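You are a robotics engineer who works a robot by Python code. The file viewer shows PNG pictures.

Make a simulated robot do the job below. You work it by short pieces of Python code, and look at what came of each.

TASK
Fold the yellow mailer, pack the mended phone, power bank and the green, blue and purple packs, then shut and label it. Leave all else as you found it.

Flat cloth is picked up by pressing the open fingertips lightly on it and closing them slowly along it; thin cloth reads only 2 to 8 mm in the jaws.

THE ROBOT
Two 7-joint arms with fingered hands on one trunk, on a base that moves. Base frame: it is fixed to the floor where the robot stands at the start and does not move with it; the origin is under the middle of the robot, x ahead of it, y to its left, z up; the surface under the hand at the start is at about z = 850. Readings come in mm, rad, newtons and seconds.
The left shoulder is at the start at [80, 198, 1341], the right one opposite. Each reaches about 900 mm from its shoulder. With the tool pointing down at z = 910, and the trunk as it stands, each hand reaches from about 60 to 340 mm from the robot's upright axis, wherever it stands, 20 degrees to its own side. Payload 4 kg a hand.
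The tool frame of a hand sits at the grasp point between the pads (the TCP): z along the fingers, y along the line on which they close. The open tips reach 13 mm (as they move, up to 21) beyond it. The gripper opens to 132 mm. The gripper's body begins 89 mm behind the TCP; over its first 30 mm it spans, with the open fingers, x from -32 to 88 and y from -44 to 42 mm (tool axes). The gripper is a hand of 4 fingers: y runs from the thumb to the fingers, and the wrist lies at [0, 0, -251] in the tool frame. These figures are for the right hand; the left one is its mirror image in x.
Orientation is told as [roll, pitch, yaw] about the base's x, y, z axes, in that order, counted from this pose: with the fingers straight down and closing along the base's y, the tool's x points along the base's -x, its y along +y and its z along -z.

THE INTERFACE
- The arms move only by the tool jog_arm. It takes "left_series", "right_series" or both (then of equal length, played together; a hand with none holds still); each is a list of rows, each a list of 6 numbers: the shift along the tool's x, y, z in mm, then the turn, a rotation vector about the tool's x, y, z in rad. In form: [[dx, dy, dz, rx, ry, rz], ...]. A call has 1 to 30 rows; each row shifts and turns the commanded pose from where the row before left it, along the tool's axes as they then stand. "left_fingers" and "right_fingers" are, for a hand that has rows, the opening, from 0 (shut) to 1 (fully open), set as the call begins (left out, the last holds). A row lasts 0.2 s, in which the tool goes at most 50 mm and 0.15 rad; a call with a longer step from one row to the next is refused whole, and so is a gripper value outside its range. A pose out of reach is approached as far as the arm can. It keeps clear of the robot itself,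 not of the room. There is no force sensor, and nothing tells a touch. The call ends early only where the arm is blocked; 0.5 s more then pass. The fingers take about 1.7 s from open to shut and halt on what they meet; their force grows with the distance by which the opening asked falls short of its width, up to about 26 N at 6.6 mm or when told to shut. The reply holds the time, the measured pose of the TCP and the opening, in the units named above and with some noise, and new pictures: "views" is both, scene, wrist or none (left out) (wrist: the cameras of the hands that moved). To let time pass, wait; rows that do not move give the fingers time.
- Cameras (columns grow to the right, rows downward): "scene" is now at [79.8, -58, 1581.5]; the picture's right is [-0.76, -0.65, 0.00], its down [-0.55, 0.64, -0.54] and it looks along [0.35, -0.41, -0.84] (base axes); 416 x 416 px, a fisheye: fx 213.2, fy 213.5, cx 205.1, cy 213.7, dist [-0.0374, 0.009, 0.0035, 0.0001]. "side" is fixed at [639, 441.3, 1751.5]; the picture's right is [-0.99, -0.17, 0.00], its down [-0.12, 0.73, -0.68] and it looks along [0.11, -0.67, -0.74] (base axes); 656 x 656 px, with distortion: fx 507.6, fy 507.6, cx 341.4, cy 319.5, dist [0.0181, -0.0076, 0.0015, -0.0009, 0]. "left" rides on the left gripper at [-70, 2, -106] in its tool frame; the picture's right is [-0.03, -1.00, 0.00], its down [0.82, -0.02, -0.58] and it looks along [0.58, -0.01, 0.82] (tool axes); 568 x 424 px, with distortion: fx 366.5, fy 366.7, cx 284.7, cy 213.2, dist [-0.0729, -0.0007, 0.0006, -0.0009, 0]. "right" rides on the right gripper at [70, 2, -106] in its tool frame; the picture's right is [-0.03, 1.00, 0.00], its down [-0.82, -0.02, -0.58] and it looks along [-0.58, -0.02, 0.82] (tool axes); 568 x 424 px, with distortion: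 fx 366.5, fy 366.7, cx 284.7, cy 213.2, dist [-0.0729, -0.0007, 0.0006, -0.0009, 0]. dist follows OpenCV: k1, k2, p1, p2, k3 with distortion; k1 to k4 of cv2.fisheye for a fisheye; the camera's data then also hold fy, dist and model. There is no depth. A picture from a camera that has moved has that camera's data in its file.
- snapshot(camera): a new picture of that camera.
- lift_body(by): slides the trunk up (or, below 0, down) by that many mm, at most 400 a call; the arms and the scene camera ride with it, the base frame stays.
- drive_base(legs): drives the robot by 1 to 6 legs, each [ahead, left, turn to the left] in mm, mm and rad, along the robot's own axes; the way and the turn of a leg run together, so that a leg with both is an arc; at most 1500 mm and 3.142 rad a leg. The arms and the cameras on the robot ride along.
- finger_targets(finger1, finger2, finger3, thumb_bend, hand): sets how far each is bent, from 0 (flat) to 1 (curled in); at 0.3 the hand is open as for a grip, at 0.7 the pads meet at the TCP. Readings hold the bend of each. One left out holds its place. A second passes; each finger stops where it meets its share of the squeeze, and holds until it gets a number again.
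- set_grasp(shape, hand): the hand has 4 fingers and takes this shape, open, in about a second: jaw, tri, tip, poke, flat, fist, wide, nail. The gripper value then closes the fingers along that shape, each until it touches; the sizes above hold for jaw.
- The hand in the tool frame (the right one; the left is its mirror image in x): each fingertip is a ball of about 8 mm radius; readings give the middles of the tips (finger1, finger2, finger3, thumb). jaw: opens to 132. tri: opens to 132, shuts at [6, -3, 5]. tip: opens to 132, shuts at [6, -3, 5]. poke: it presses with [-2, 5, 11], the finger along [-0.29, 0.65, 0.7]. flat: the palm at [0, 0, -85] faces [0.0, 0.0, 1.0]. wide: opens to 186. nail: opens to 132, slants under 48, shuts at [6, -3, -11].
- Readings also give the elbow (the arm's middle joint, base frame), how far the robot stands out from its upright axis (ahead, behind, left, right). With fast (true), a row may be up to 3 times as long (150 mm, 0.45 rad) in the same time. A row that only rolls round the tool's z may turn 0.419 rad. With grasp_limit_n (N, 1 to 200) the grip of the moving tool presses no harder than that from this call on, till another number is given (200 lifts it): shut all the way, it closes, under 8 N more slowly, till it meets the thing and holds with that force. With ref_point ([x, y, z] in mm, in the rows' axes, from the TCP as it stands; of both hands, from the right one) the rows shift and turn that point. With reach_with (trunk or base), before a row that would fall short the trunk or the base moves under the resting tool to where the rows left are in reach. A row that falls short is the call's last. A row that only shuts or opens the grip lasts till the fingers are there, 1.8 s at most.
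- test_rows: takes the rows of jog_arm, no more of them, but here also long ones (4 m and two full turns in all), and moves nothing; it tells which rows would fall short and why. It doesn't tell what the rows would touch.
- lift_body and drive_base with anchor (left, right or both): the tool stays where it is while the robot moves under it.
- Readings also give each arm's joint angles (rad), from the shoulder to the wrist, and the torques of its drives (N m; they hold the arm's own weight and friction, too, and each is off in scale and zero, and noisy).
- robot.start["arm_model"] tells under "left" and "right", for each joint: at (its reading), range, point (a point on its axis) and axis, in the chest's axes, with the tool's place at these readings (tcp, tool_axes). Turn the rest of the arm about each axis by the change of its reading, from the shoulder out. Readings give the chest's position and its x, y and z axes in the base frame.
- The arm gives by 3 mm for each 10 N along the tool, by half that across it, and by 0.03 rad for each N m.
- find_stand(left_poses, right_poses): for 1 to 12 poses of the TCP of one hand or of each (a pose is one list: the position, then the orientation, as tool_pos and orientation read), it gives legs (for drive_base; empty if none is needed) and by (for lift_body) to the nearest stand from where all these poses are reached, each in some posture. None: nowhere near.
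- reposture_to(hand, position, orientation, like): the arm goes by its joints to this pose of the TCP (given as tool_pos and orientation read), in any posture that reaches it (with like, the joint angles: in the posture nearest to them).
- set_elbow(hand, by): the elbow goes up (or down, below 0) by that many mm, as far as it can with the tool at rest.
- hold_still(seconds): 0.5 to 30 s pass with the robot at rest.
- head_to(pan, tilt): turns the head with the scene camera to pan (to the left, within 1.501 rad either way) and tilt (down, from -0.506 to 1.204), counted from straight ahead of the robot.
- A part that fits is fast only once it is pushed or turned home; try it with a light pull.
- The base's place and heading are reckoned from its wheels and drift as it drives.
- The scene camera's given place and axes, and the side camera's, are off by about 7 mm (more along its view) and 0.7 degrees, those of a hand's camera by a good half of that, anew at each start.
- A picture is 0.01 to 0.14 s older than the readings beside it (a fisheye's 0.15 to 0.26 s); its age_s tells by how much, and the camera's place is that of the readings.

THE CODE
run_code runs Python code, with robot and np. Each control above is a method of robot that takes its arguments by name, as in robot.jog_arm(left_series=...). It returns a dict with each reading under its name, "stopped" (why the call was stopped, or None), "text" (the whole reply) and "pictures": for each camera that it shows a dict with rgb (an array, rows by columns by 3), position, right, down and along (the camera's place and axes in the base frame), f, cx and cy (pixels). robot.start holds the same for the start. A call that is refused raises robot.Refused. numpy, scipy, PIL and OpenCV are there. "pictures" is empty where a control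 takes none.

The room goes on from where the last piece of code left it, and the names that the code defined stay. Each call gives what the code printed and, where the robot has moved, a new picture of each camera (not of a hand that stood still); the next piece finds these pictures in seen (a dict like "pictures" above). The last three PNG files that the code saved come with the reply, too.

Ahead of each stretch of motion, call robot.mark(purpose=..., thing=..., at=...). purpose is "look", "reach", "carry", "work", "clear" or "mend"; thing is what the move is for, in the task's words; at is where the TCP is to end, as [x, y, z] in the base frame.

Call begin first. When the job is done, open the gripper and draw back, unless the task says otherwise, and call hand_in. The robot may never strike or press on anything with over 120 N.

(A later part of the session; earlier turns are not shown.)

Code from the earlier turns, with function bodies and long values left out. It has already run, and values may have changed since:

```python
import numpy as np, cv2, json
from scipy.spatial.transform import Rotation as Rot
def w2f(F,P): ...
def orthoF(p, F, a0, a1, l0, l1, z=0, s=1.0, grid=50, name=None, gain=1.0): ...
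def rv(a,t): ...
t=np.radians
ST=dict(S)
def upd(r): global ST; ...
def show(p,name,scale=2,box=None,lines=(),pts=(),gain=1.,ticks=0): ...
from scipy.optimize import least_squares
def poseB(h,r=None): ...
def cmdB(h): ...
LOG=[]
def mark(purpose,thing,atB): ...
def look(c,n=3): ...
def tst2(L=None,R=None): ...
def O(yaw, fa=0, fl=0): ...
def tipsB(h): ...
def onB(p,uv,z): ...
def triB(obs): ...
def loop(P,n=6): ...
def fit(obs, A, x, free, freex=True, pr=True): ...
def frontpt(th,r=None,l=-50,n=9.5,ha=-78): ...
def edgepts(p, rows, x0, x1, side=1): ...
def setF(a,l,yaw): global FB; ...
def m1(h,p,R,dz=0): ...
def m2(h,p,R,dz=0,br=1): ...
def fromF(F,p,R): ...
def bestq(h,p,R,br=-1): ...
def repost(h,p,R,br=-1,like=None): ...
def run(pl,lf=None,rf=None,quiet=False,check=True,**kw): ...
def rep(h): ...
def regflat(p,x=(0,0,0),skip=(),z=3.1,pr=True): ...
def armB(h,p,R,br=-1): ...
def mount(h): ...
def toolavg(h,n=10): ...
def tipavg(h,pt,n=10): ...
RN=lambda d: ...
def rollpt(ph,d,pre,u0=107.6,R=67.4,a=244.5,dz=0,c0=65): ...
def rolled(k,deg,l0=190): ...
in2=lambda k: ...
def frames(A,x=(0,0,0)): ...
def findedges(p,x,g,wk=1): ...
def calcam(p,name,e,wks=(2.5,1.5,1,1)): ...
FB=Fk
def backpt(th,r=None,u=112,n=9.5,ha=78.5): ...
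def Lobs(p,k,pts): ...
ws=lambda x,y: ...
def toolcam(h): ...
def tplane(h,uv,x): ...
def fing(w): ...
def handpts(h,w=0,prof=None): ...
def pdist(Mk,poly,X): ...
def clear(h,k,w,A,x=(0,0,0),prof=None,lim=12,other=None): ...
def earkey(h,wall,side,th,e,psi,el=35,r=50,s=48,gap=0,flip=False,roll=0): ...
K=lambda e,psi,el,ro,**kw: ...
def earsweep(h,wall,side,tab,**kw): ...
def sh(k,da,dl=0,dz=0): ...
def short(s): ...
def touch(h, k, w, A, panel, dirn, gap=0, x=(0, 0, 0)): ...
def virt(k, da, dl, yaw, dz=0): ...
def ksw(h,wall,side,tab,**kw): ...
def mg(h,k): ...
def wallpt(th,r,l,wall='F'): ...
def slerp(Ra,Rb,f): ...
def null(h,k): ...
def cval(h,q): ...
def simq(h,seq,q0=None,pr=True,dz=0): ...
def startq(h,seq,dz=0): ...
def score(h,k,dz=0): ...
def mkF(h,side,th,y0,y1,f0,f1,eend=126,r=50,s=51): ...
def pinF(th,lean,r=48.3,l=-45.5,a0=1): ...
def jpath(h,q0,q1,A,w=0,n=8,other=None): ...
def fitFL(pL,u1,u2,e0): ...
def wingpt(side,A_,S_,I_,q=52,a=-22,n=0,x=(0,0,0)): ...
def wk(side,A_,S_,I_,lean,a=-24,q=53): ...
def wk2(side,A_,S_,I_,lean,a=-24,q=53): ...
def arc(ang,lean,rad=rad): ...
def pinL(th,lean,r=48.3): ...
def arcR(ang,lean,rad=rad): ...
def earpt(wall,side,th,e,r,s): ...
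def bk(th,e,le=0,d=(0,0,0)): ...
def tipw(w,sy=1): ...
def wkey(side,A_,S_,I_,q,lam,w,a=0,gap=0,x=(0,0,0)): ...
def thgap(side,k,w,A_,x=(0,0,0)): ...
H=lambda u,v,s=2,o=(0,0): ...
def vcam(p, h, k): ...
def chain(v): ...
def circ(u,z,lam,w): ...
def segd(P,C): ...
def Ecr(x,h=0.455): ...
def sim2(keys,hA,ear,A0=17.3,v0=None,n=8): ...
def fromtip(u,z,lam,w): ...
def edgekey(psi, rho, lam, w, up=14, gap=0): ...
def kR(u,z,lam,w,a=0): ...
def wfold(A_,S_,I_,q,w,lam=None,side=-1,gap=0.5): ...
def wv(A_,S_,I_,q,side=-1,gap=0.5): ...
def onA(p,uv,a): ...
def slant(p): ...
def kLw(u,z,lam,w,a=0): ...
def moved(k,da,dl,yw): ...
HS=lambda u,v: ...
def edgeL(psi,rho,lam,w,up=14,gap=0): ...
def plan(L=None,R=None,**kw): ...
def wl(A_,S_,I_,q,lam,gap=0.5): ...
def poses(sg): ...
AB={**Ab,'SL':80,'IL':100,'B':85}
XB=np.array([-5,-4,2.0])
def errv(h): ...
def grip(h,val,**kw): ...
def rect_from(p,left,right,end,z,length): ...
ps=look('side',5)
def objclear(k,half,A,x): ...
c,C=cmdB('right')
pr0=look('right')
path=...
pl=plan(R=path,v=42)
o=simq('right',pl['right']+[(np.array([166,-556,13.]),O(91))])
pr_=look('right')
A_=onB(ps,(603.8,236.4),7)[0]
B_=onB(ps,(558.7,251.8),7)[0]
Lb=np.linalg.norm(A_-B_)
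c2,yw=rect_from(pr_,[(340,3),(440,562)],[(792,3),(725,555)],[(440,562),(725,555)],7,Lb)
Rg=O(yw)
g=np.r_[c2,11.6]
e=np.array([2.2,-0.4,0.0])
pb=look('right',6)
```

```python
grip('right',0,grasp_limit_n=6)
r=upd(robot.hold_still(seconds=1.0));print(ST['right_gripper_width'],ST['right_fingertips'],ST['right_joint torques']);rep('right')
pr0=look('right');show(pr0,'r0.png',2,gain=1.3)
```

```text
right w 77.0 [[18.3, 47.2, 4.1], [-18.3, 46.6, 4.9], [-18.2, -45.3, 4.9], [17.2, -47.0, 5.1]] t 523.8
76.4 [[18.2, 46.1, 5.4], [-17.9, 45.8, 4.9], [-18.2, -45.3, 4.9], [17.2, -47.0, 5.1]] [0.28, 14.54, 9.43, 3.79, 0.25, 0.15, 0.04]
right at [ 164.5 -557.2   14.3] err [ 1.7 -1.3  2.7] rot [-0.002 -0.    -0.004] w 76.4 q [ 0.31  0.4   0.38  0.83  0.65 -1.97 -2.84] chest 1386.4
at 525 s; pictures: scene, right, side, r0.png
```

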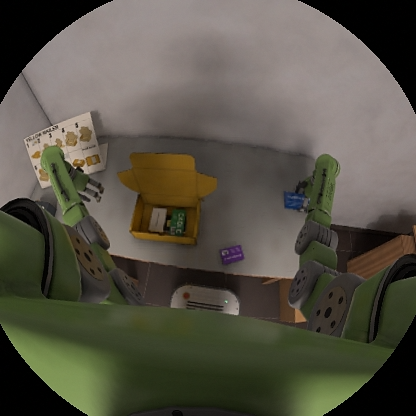

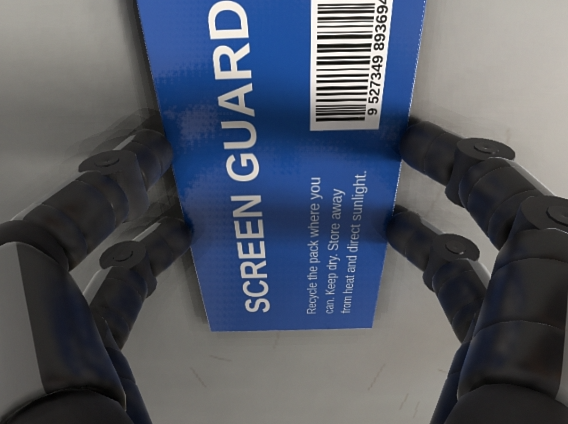

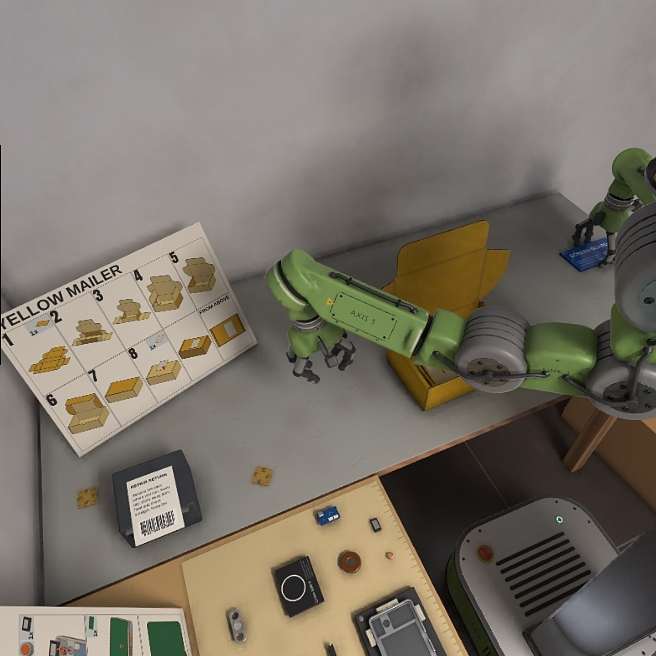

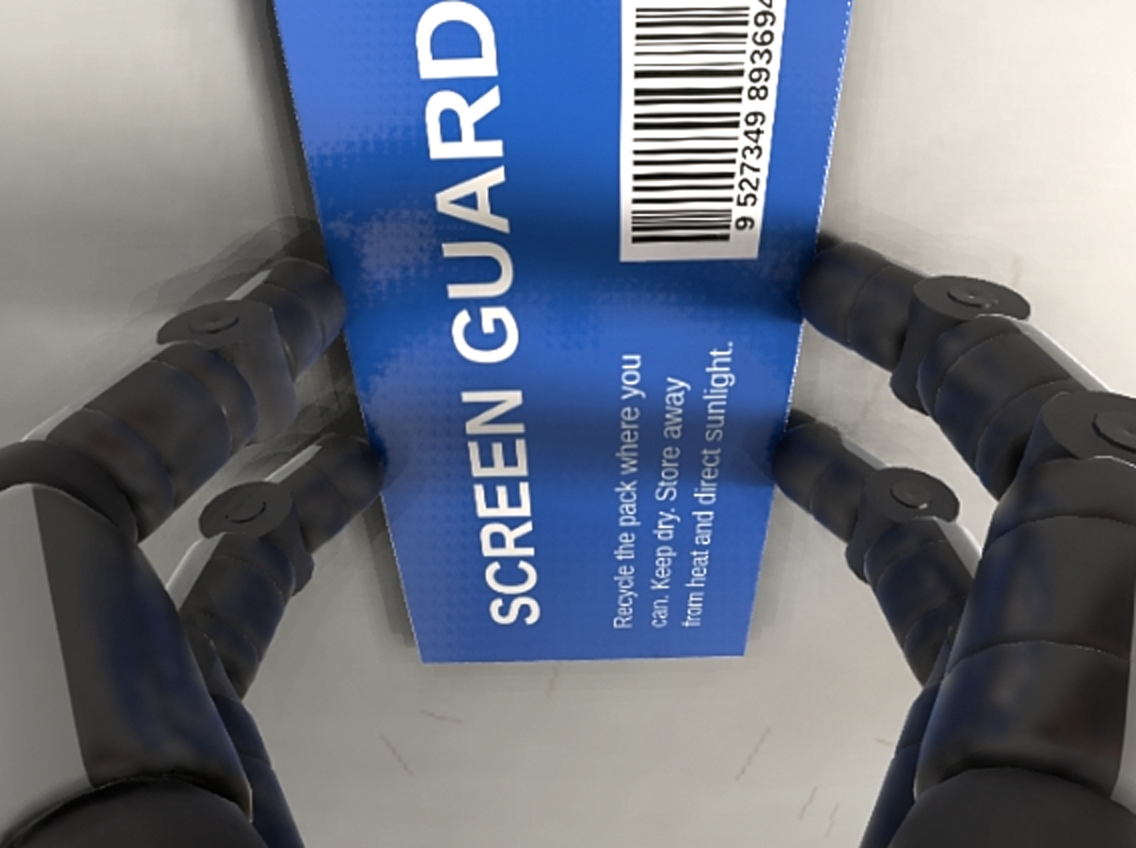

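```python
def creep(p0,p1,box=(200,10,385,320)):
    x0,y0,x1,y1=box
    f=lambda p:cv2.GaussianBlur(p['rgb'][y0:y1,x0:x1,0].astype(np.float32),(0,0),1.0)
    W=np.eye(2,3,dtype=np.float32)
    cc,W=cv2.findTransformECC(f(p0),f(p1),W,cv2.MOTION_AFFINE,(3,100,1e-6))
    c=np.array([(x1-x0)/2,(y1-y0)/2,1]);d=W@c-c[:2]
    print('cc %.3f shift'%cc,d.round(2),'scale',W[0,0].round(4),W[1,1].round(4))
c,C=cmdB('right')
mark('carry','blue pack',[-8,-4,38])
run(plan(R=[(c+[0,0,14],C)],v=5))
p1=look('right');creep(pr0,p1,(225,10,385,320));print(ST['right_gripper_width'])
show(p1,'r.png',1.5,gain=1.3)
```

```text
right at [ 164.8 -556.7   27.4] err [ 2.  -0.8  1.8] rot [-0.002  0.003 -0.004] w 59.5 q [ 0.3   0.39  0.42  0.84  0.67 -2.02 -2.81] chest 1386.4
cc 0.988 shift [-8.3  -6.89] scale 0.9585 0.9705
59.5
at 527 s; pictures: scene, right, side, r.png
```

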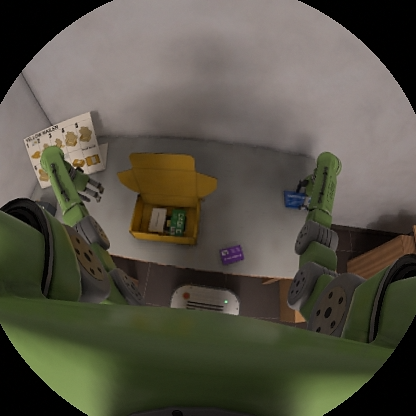

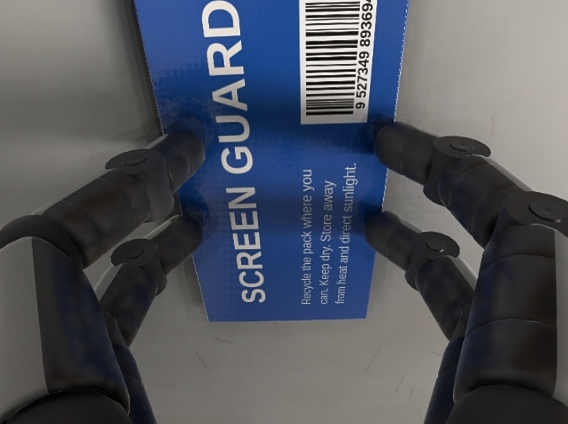

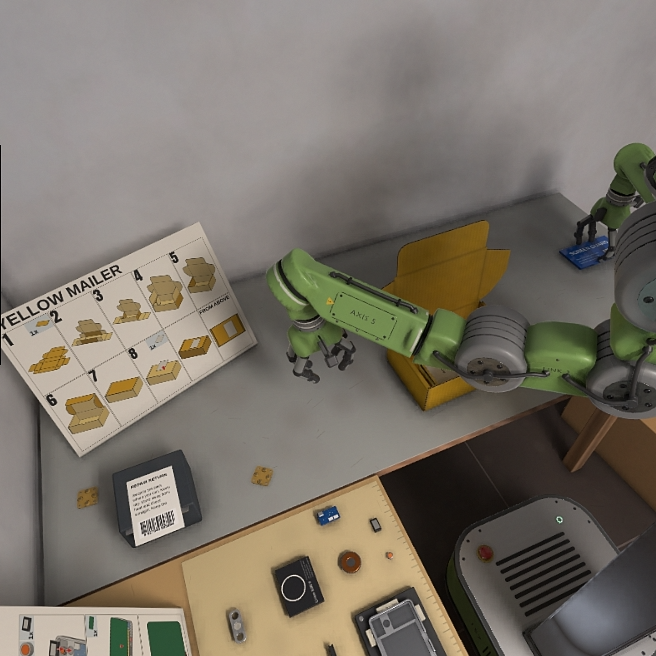

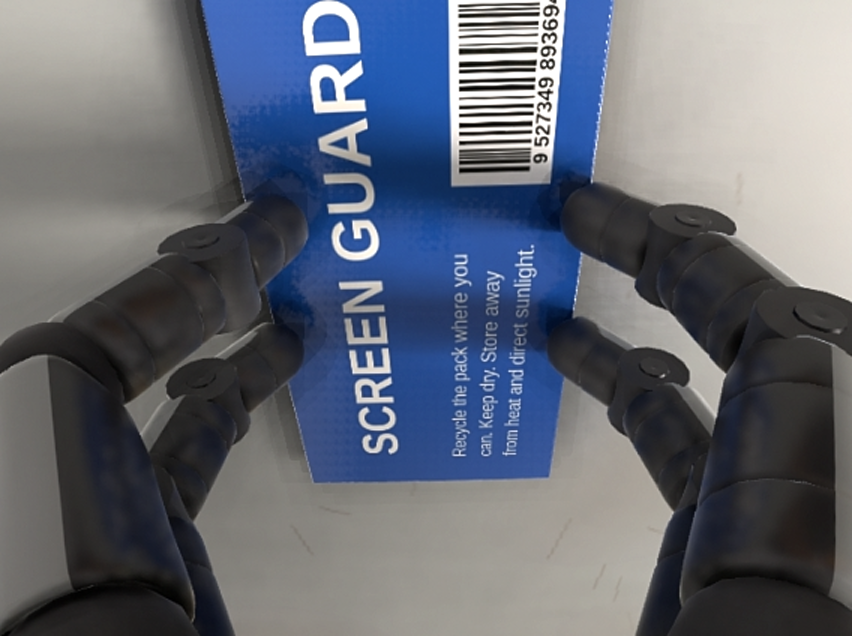

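```python
p1=look('right',4);ps=look('side',4);pc=look('scene',6)
show(p1,'r.png',2,gain=1.3)
print(ST['right_fingertips'],tipsB('right').round(1))
show(ps,'s.png',8,box=(530,175,650,295),gain=1.4,ticks=10)
orthoF(pc,FB,-250,450,-800,-300,z=0,s=1.5,name='o.png',gain=1.3)
```

```text
[[18.5, 38.3, 5.0], [-18.0, 38.1, 5.5], [-18.1, -42.2, 6.3], [17.6, -35.1, 3.8]] [[ 126.7 -575.7   22.6]
 [ 126.5 -539.2   22. ]
 [ 206.7 -538.1   20.9]
 [ 200.1 -573.9   23.5]]
at 529 s; pictures: r.png, s.png, o.png
```

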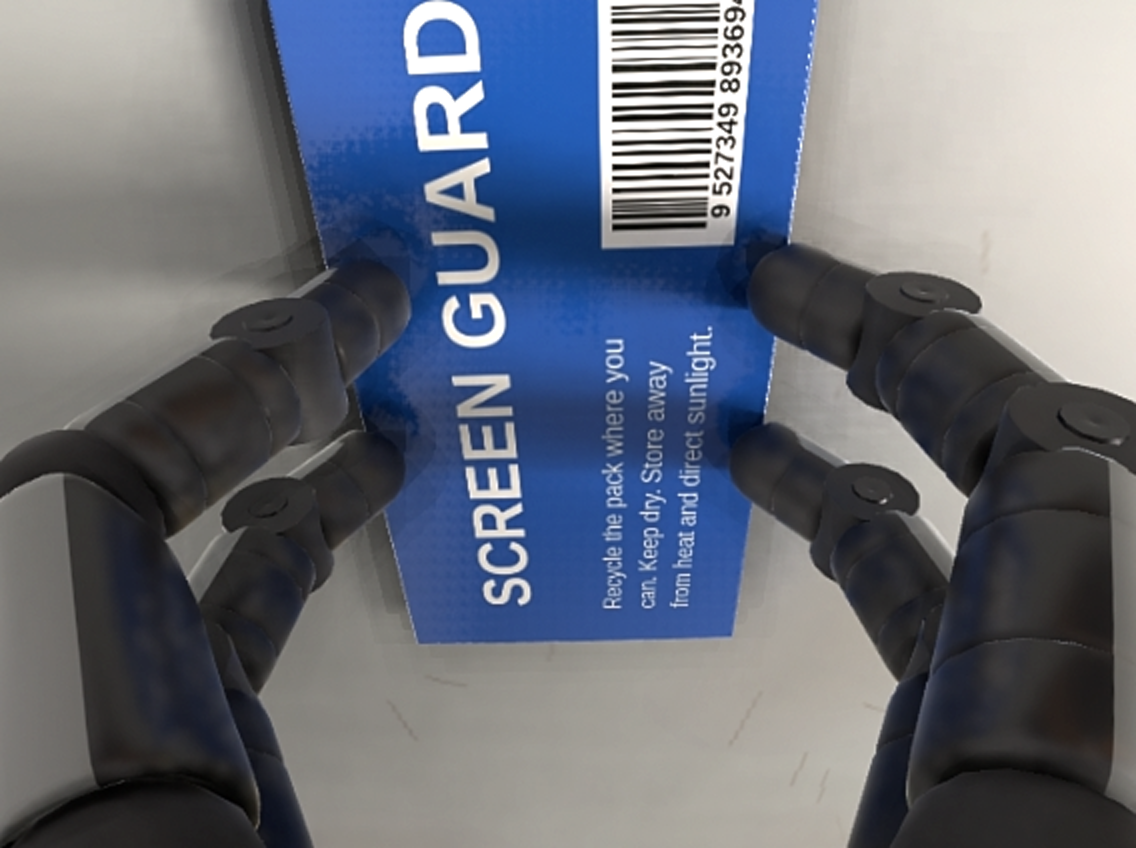

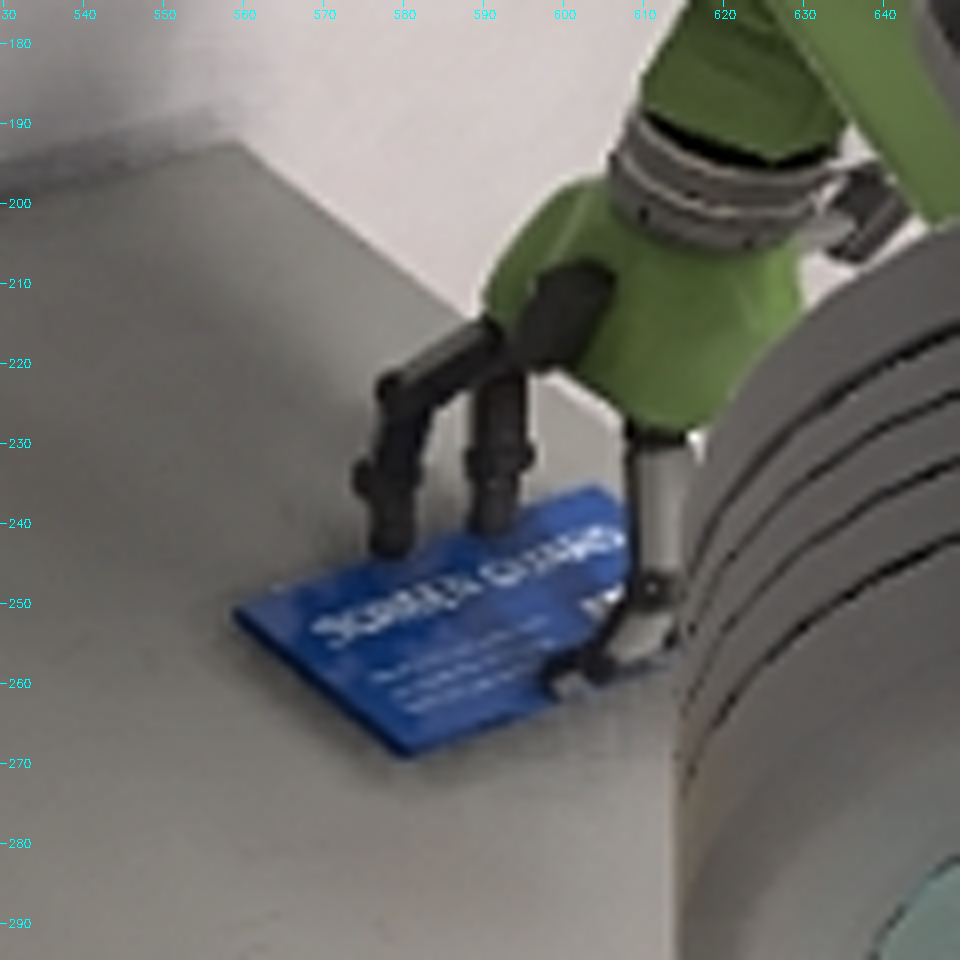

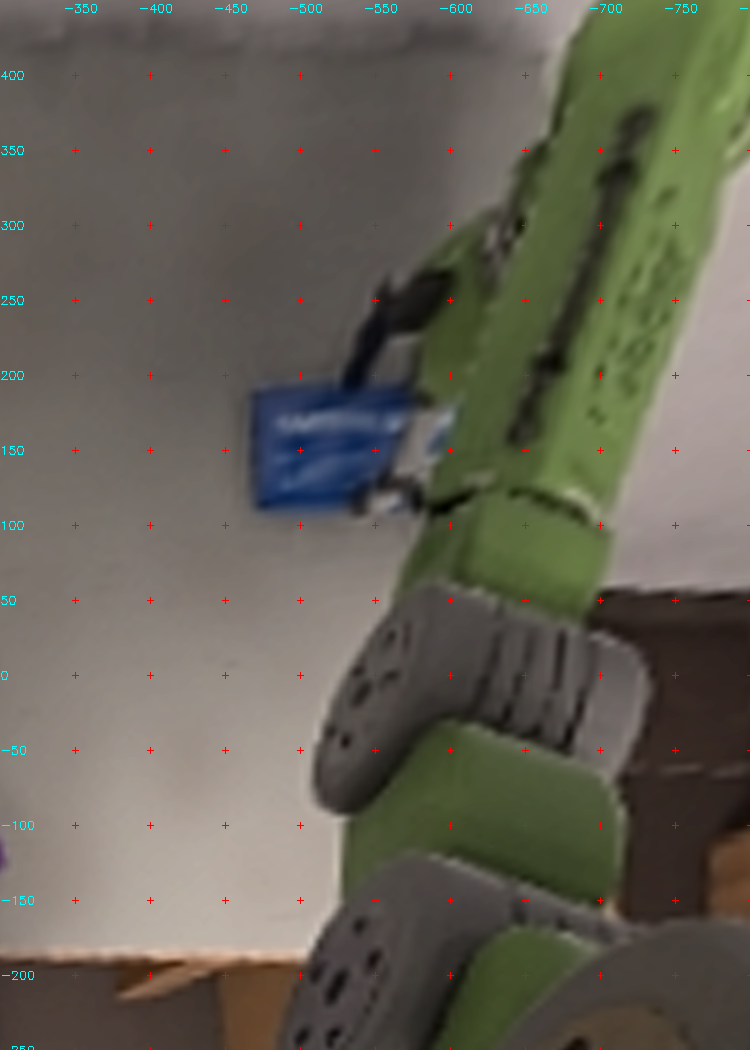

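```python
def packfit(p,L,Rr,E,Wd=81.5):
    P,Rt=poseB('right');cam=w2f(FB,p['position'])
    def rays(us): return [(onB(p,H(*u),0)[0]-cam) for u in us]
    def res(v):
        Rm=Rot.from_rotvec(v[3:]).as_matrix();o=[]
        def loc(d):
            c=Rm.T@(Rt.T@(cam-P)-v[:3]);dd=Rm.T@(Rt.T@d);return c-dd*c[2]/dd[2]
        o+=[loc(d)[1]+Wd/2 for d in rays(L)]+[loc(d)[1]-Wd/2 for d in rays(Rr)]+[loc(d)[0]+80.4 for d in rays(E)]
        return np.array(o)
    s=least_squares(res,[0,0,8,0,0,0]);print('top centre in tool',s.x[:3].round(1),'rot deg',np.degrees(s.x[3:]).round(1),s.fun.round(1));return s.x
packfit(p1,[(268,3),(417,642)],[(819,3),(732,636)],[(417,642),(732,636)])
packfit(pr0,[(272,3),(421,662)],[(851,3),(744,655)],[(421,662),(744,655)]) if False else None
show(p1,'r.png',9,box=(345,105,445,255),gain=3.0,ticks=10)
show(p1,'r2.png',9,box=(135,105,235,265),gain=3.0,ticks=10)
for uv in [(559,192.5),(588,213.5),(607,227.5)]: print('table edge',onB(ps,uv,0).round(1))
```

```text
top centre in tool [-2.3  0.4 16.4] rot deg [-0.4  0.1 -0.5] [-0. -0.  0.  0. -0. -0.]
table edge [[ 442.1 -678.8    0. ]]
table edge [[ 318.1 -682.9   -0. ]]
table edge [[ 242.3 -684.5    0. ]]
at 529 s; pictures: r.png, r2.png
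```

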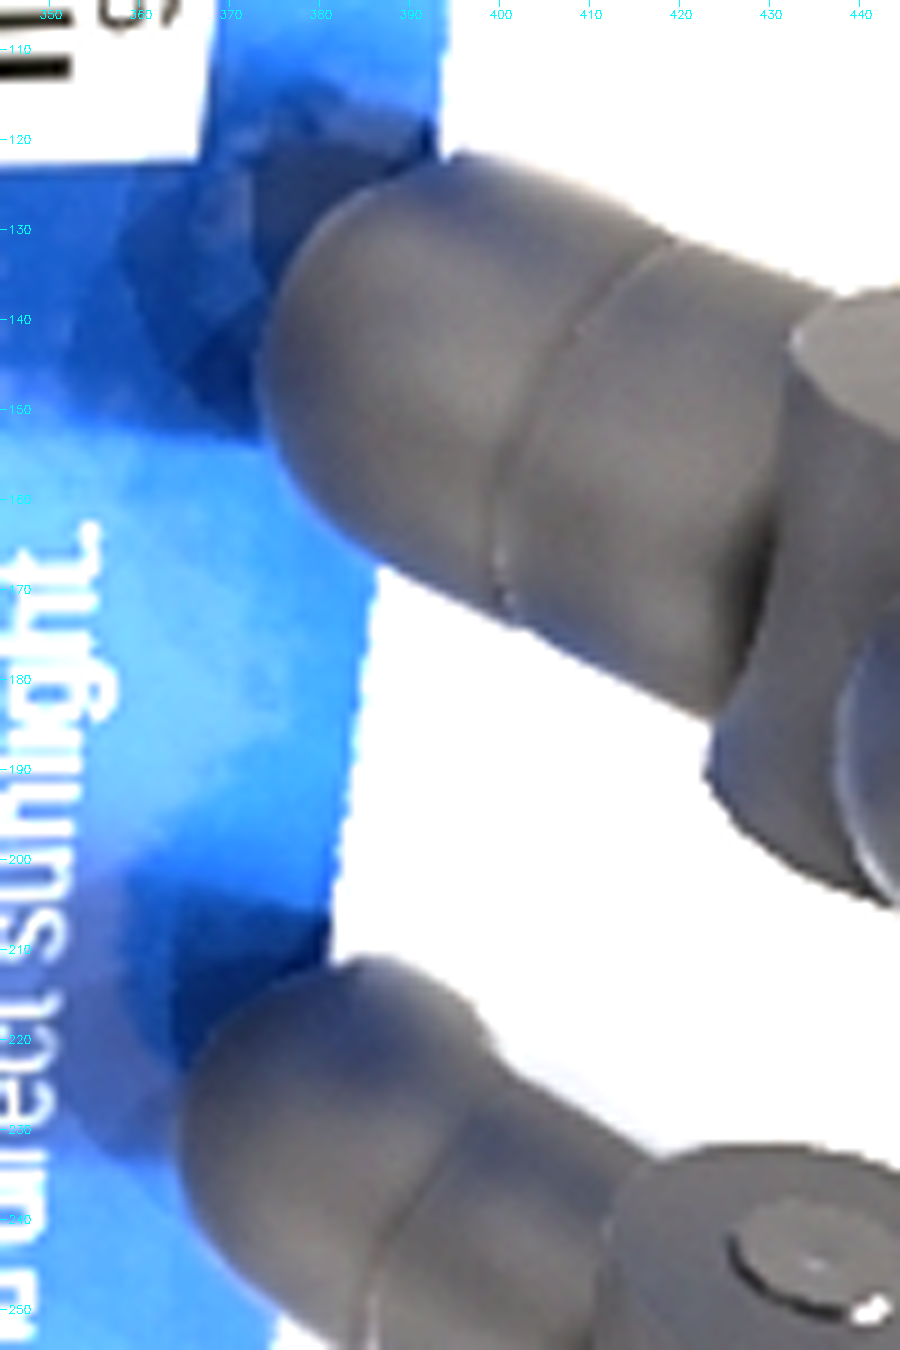

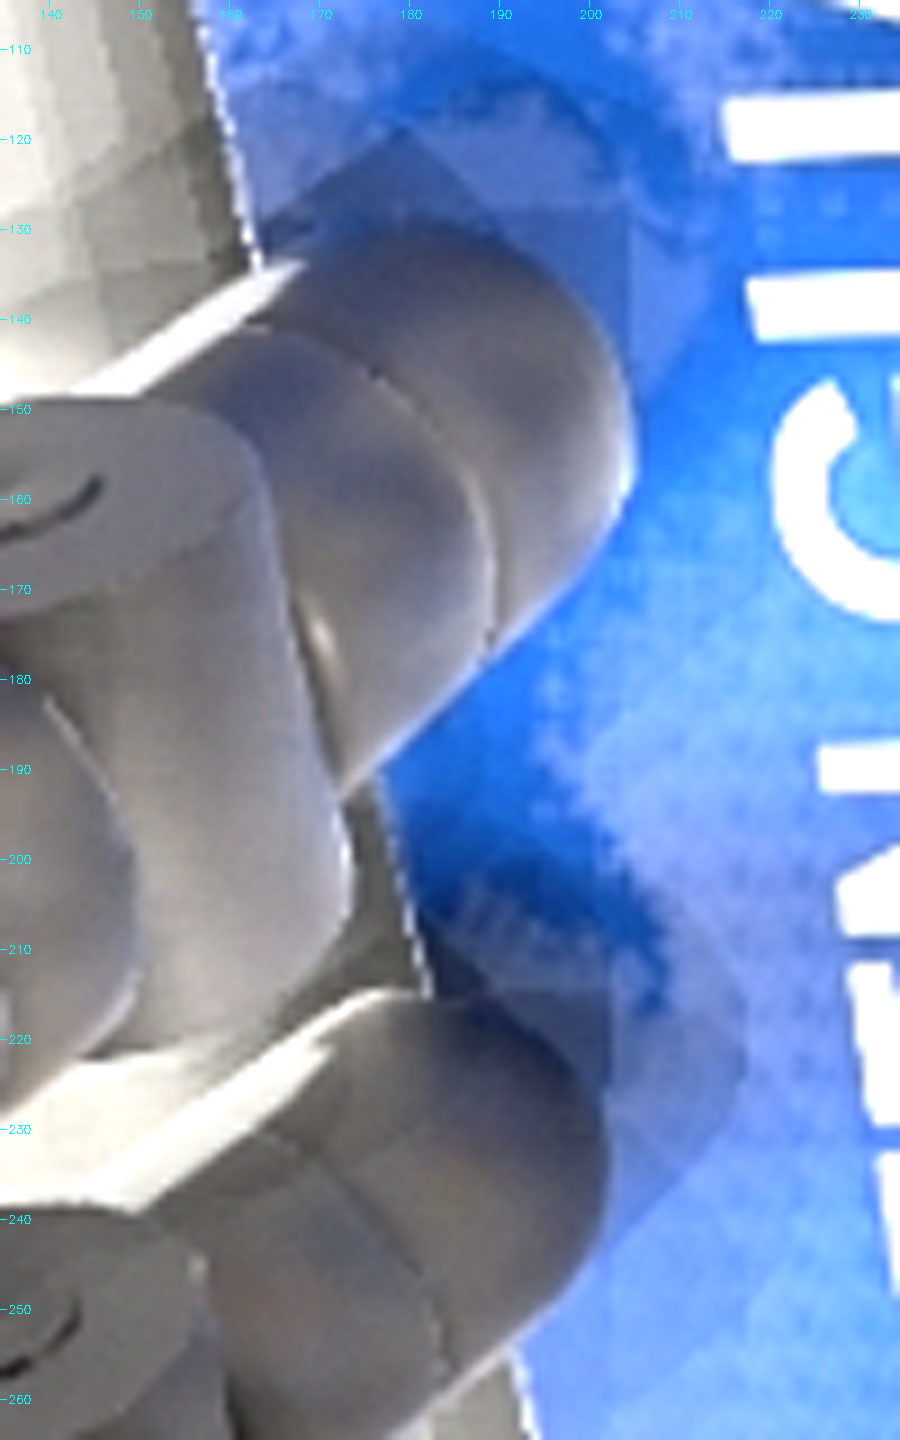

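```python
for yw in (77,80):
  for ac in (165,180):
    u=np.array([np.cos(t(yw)),np.sin(t(yw)),0]);cpos=np.array([ac,-686.5+18.5,0])
    print(yw,ac);simq('right',[(cpos+[0,0,21],O(yw)),(cpos-56*u+[0,0,35],O(yw)),(cpos-56*u+[0,0,9.5],O(yw))])
print(tst2(R=[(np.array([170,-668,21.]),O(77)),(np.array([157,-722,35.]),O(77)),(np.array([157,-722,9.5]),O(77))]))
```

```text
77 165
right margin 0.13 0.02 -1.00 
   body 300 319 0 
   end [ 0.59  0.85  0.1   0.51  0.54 -1.76 -2.99]
77 180
right margin 0.11 -1.00 -1.00 
   body 314 0 0 
   end [ 0.48  0.84  0.07  0.53  0.53 -1.73 -2.89]
80 165
right margin 0.08 -1.00 -1.00 
   body 300 0 0 
   end [ 0.49  0.71  0.18  0.61  0.57 -1.81 -2.92]
80 180
right margin 0.06 -1.00 -1.00 
   body 314 0 0 
   end [ 0.48  0.84  0.07  0.53  0.53 -1.73 -2.95]
right hand would fall short: row 3 (row 3: joint 7 at its end (1 is at the shoulder); short by 18.0 mm and 0.0 rad; the last pose is in reach with the trunk moved by -150.0 mm; with reach_with the robot looks for a place from which the rows are in reach)
at 531 s; pictures: scene, side
```

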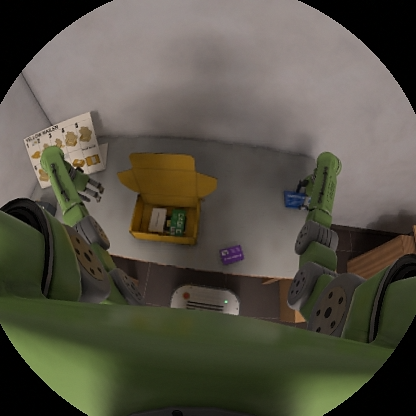

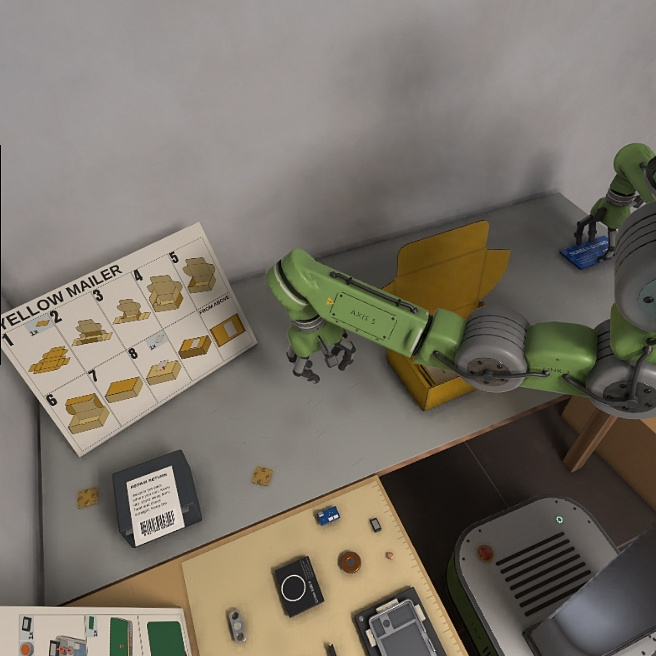

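```python
ks=[(np.array([165,-662,21.]),91),(np.array([165,-720,35.]),91),(np.array([165,-720,9.5]),91)]
for dz in (-60,-120,-180):
    for yw in (91,81):
        print('dz',dz,'yaw',yw,end=' ');o=simq('right',[virt((p,O(yw)),0,0,0,dz) for p,_ in ks],pr=False);print([round(x[0],2) for x in o])
seq=[(np.array([165,-720,9.5]),O(-89)),(np.array([165,-720,40]),O(-89)),(np.array([90,-500,70]),O(-89)),(np.array([10,-350,100]),O(-89)),(np.array([-8,-250,112]),O(-89)),(np.array([-8,-150,112]),O(-89)),(np.array([-8,-58,110]),O(-88)),(np.array([-8,-58,33]),O(-88))]
q_=np.array(ST['right_joint angles']);q_[6]+=np.pi
simq('right',seq,q0=q_)
simq('right',[(p,rv((0,1,0),t(8))@R) for p,R in seq],q0=q_);simq('right',[(p,rv((0,1,0),t(-8))@R) for p,R in seq],q0=q_)
print('leg foot',onB(ps,(572,468),-850).round(0),'base corner',onB(ps,(560,497),-600).round(0))
```

```text
dz -60 yaw 91 [np.float64(0.04), -1, -1]
dz -60 yaw 81 [np.float64(0.21), np.float64(0.07), np.float64(0.01)]
dz -120 yaw 91 [np.float64(0.17), np.float64(0.03), np.float64(0.02)]
dz -120 yaw 81 [np.float64(0.34), np.float64(0.2), np.float64(0.14)]
dz -180 yaw 91 [np.float64(0.28), np.float64(0.14), np.float64(0.09)]
dz -180 yaw 81 [np.float64(0.43), np.float64(0.3), np.float64(0.25)]
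right margin -1.00 0.45 0.50 0.37 0.37 0.43 0.52 0.78 
   body 0 329 186 146 169 193 198 197 
   end [-0.83 -0.01  0.88  0.81  0.7  -2.07  1.47]
right margin -1.00 -1.00 0.40 0.26 0.24 0.35 0.46 0.62 
   body 0 0 200 150 169 192 197 197 
   end [-0.78  0.09  0.87  0.65  0.83 -2.13  1.46]
right margin 0.55 0.64 0.63 0.48 0.44 0.46 0.52 0.81 
   body 308 300 176 148 174 196 199 198 
   end [-0.89 -0.04  0.72  1.08  0.58 -2.05  1.5 ]
leg foot [[ -81. -631. -850.]] base corner [[-208. -371. -600.]]
at 531 s; pictures: none, as the robot has not moved
```

```python
c,C=cmdB('right');z0=c[2]-2.0
path=[(np.array([150,-560,z0]),O(50)),(np.array([135,-570,z0]),O(5)),(np.array([125,-590,z0]),O(-42)),(np.array([120,-622,z0]),O(-88.4))]
pl=plan(R=path,v=20,w=0.14);print(len(pl['right']))
simq('right',pl['right']+[(np.array([120,-720,9.5]),O(-88.4))])
mark('mend','blue pack: to the table edge',[120,-664,22])
run(pl)
print(ST['right_gripper_width'],ST['right_fingertips'])
p2=look('right');show(p2,'r.png',2,gain=1.3,ticks=50)
```

```text
24
right margin 0.23 0.35 0.49 0.63 0.76 0.80 0.79 0.79 0.78 0.78 0.78 0.78 0.77 0.77 0.77 0.77 0.77 0.77 0.74 0.71 0.68 0.66 0.63 0.63 0.45 
   body 251 249 247 245 243 241 239 237 235 233 232 231 230 229 229 229 230 231 230 230 231 232 233 234 293 
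   end [ 0.62  0.62  0.35  0.48  0.54 -1.74 -0.14]
right at [ 121.3 -623.9   23.9] err [ 1.3 -1.9  0.3] rot [0.001 0.001 0.001] w 59.5 q [ 0.46  0.22  0.78  0.57  0.62 -1.91  0.1 ] chest 1386.4
59.5 [[17.7, 37.0, 4.5], [-18.0, 38.1, 5.5], [-18.1, -42.2, 6.3], [17.6, -35.1, 3.8]]
at 536 s; pictures: scene, right, side, r.png
```

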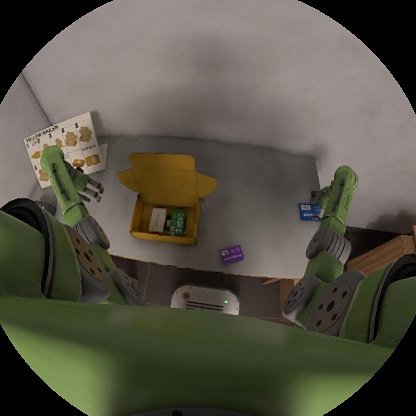

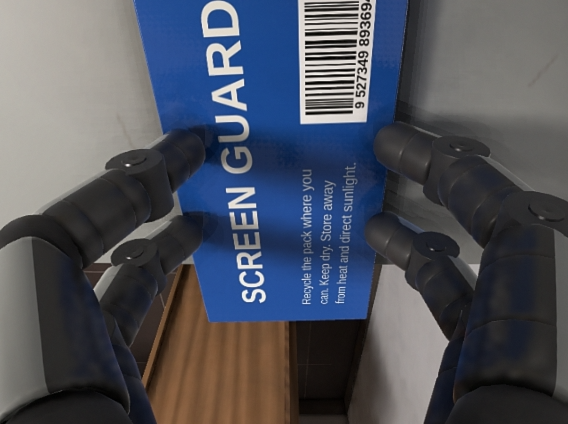

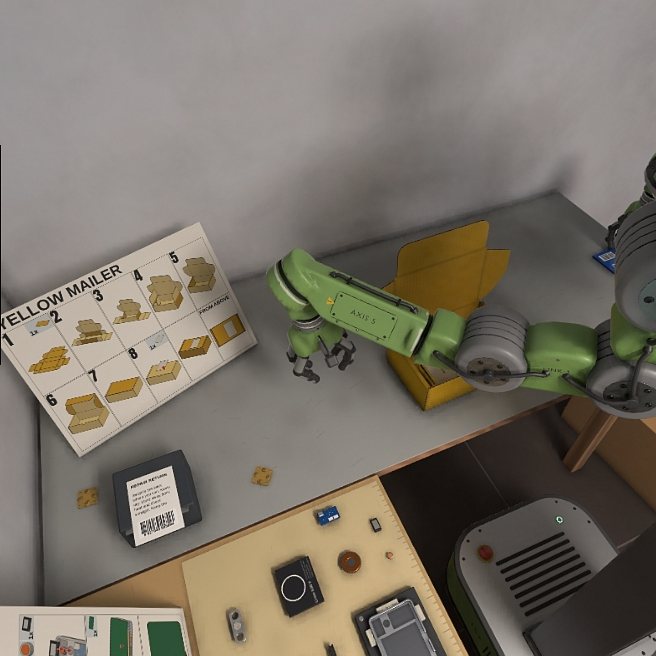

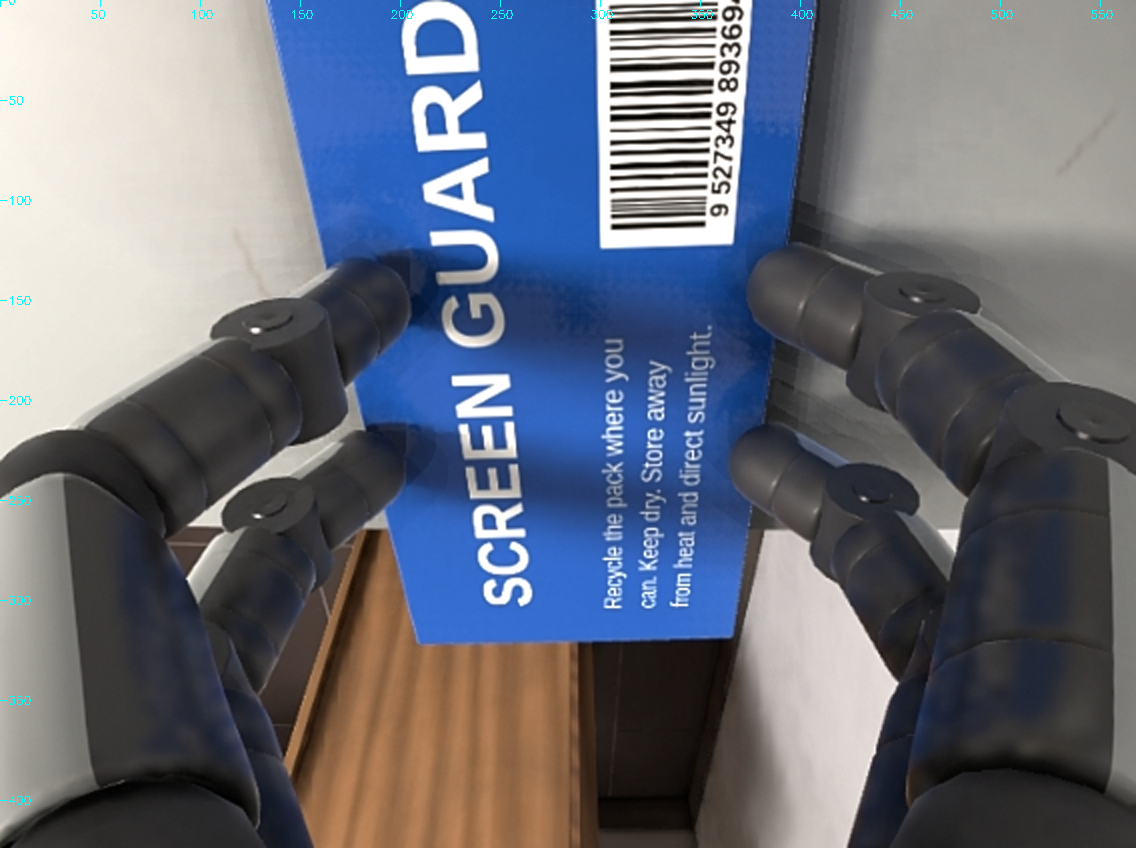

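```python
for uv in [(180,527),(372,529),(785,529),(940,530)]: print(onB(p2,H(*uv),0).round(1))
v=packfit(p2,[(268,3),(417,642)],[(819,3),(732,636)],[(417,642),(732,636)])
P,Rt=poseB('right');print('pack centre',(P+Rt@v[:3]).round(1))
```

```text
[[  23.9 -678.3    0. ]]
[[  72.5 -678.4    0. ]]
[[ 174.  -678.3    0. ]]
[[ 213.6 -679.     0. ]]
top centre in tool [-3.6 -2.2 14. ] rot deg [-0.3 -0.  -0.4] [ 0.  0. -0.  0. -0. -0.]
pack centre [ 119.2 -627.5    9.9]
at 536 s; pictures: none, as the robot has not moved
```

```python
c,C=cmdB('right');Rg=O(-89.6)
k=(np.array([120,-649.5,c[2]-2.6]),Rg)
mark('mend','blue pack: to the table edge',k[0])
run(plan(R=[(k[0]+[0,4,2.2],Rg),k],v=8))
grip('right',95/132,grasp_limit_n=200)
p3=look('right');show(p3,'r.png',2,gain=1.3,ticks=50)
```

```text
right at [ 121.6 -651.7   21.5] err [ 1.6 -2.2  0.5] rot [0.002 0.002 0.007] w 59.5 q [ 0.51  0.31  0.71  0.52  0.6  -1.87  0.05] chest 1386.4
right w 92.4 [[19.0, 55.2, 4.8], [-18.0, 55.2, 5.6], [-17.9, -55.9, 4.9], [17.4, -56.4, 4.6]] t 539.2
at 539 s; pictures: scene, right, side, r.png
```

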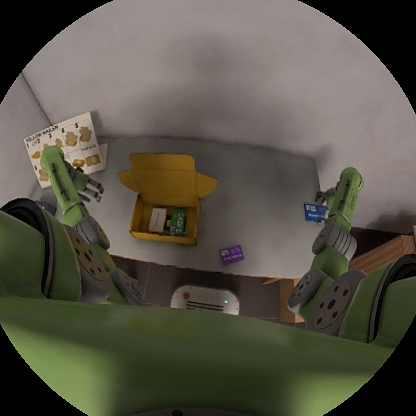

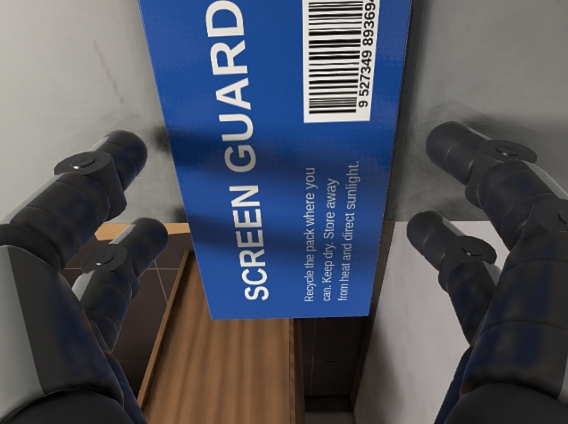

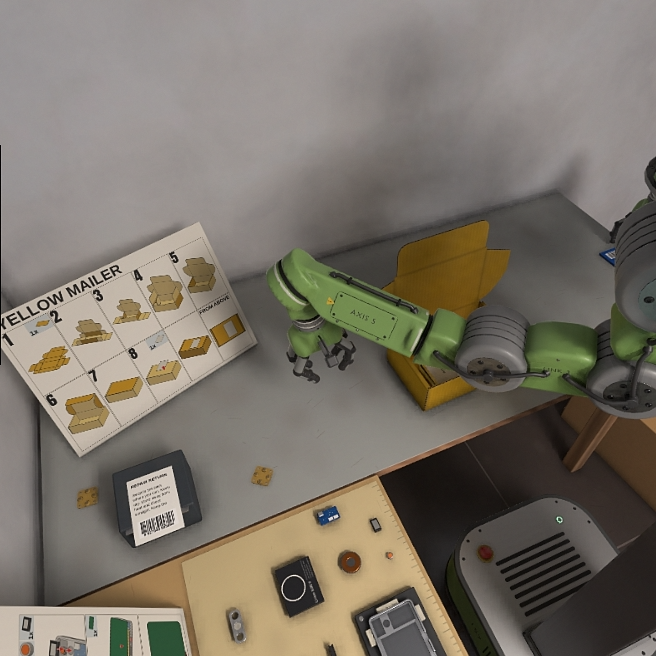

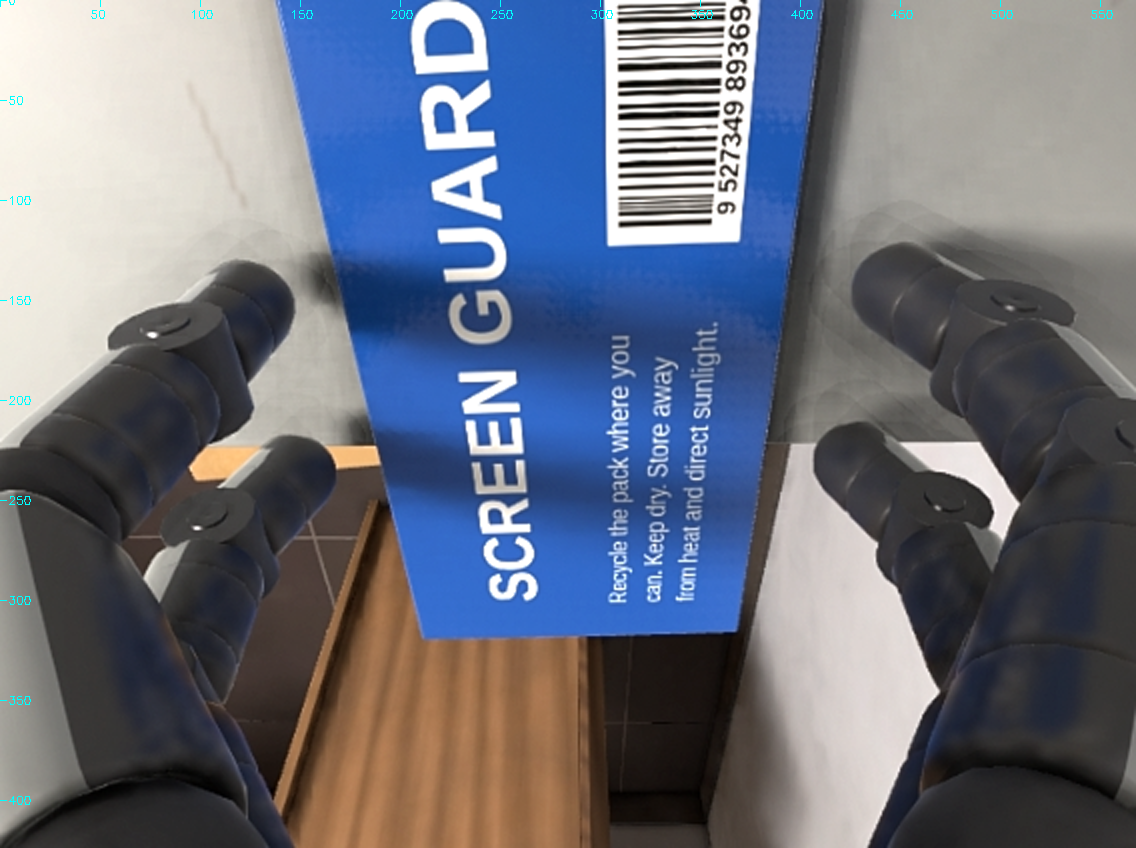

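```python
ed=np.mean([onB(p3,H(*uv),0)[0][1] for uv in [(200,444),(355,445),(800,442),(930,441)]]);print('edge',ed)
c2,yw=rect_from(p3,[(274,3),(423,638)],[(825,3),(737,631)],[(423,638),(737,631)],7,160.8)
end=c2[1]-80.4;print('end',end,'overhang',ed-end)
lg=(ed-10.5-18+end+7+18)/2
Rg=O(yw);g=np.array([c2[0]+(lg-c2[1])/np.tan(t(yw)),lg,8.6]);e=np.array([1.6,-2.0,0.5]);print(g)
mark('reach','blue pack',g)
run(plan(R=[(g-e+[0,10,13],Rg,16),(g-e+[0,0,9],Rg,6),(g-e,Rg,5)],v=16))
print(tipsB('right').round(1),ST['right_joint torques'])
p4=look('right');show(p4,'r.png',2,gain=1.3)
```

```text
edge -676.0149477429611
centre [ 119.8 -651.7] yaw -88.3 width 81.1
end -732.1292691743364 overhang 56.11432143137529
[ 121.34537775 -705.82210846    8.6       ]
right at [ 121.3 -704.6    8. ] err [ 1.6 -0.8 -0.1] rot [0.002 0.002 0.003] w 92.4 q [ 0.59  0.54  0.48  0.42  0.53 -1.73 -0.12] chest 1386.5
[[ 177.  -685.6    3.5]
 [ 177.1 -720.8    2.3]
 [  66.  -724.3    3.2]
 [  64.4 -689.     3.5]] [0.47, 17.4, 12.43, 5.18, 0.2, -0.03, 0.08]
at 541 s; pictures: scene, right, side, r.png
```

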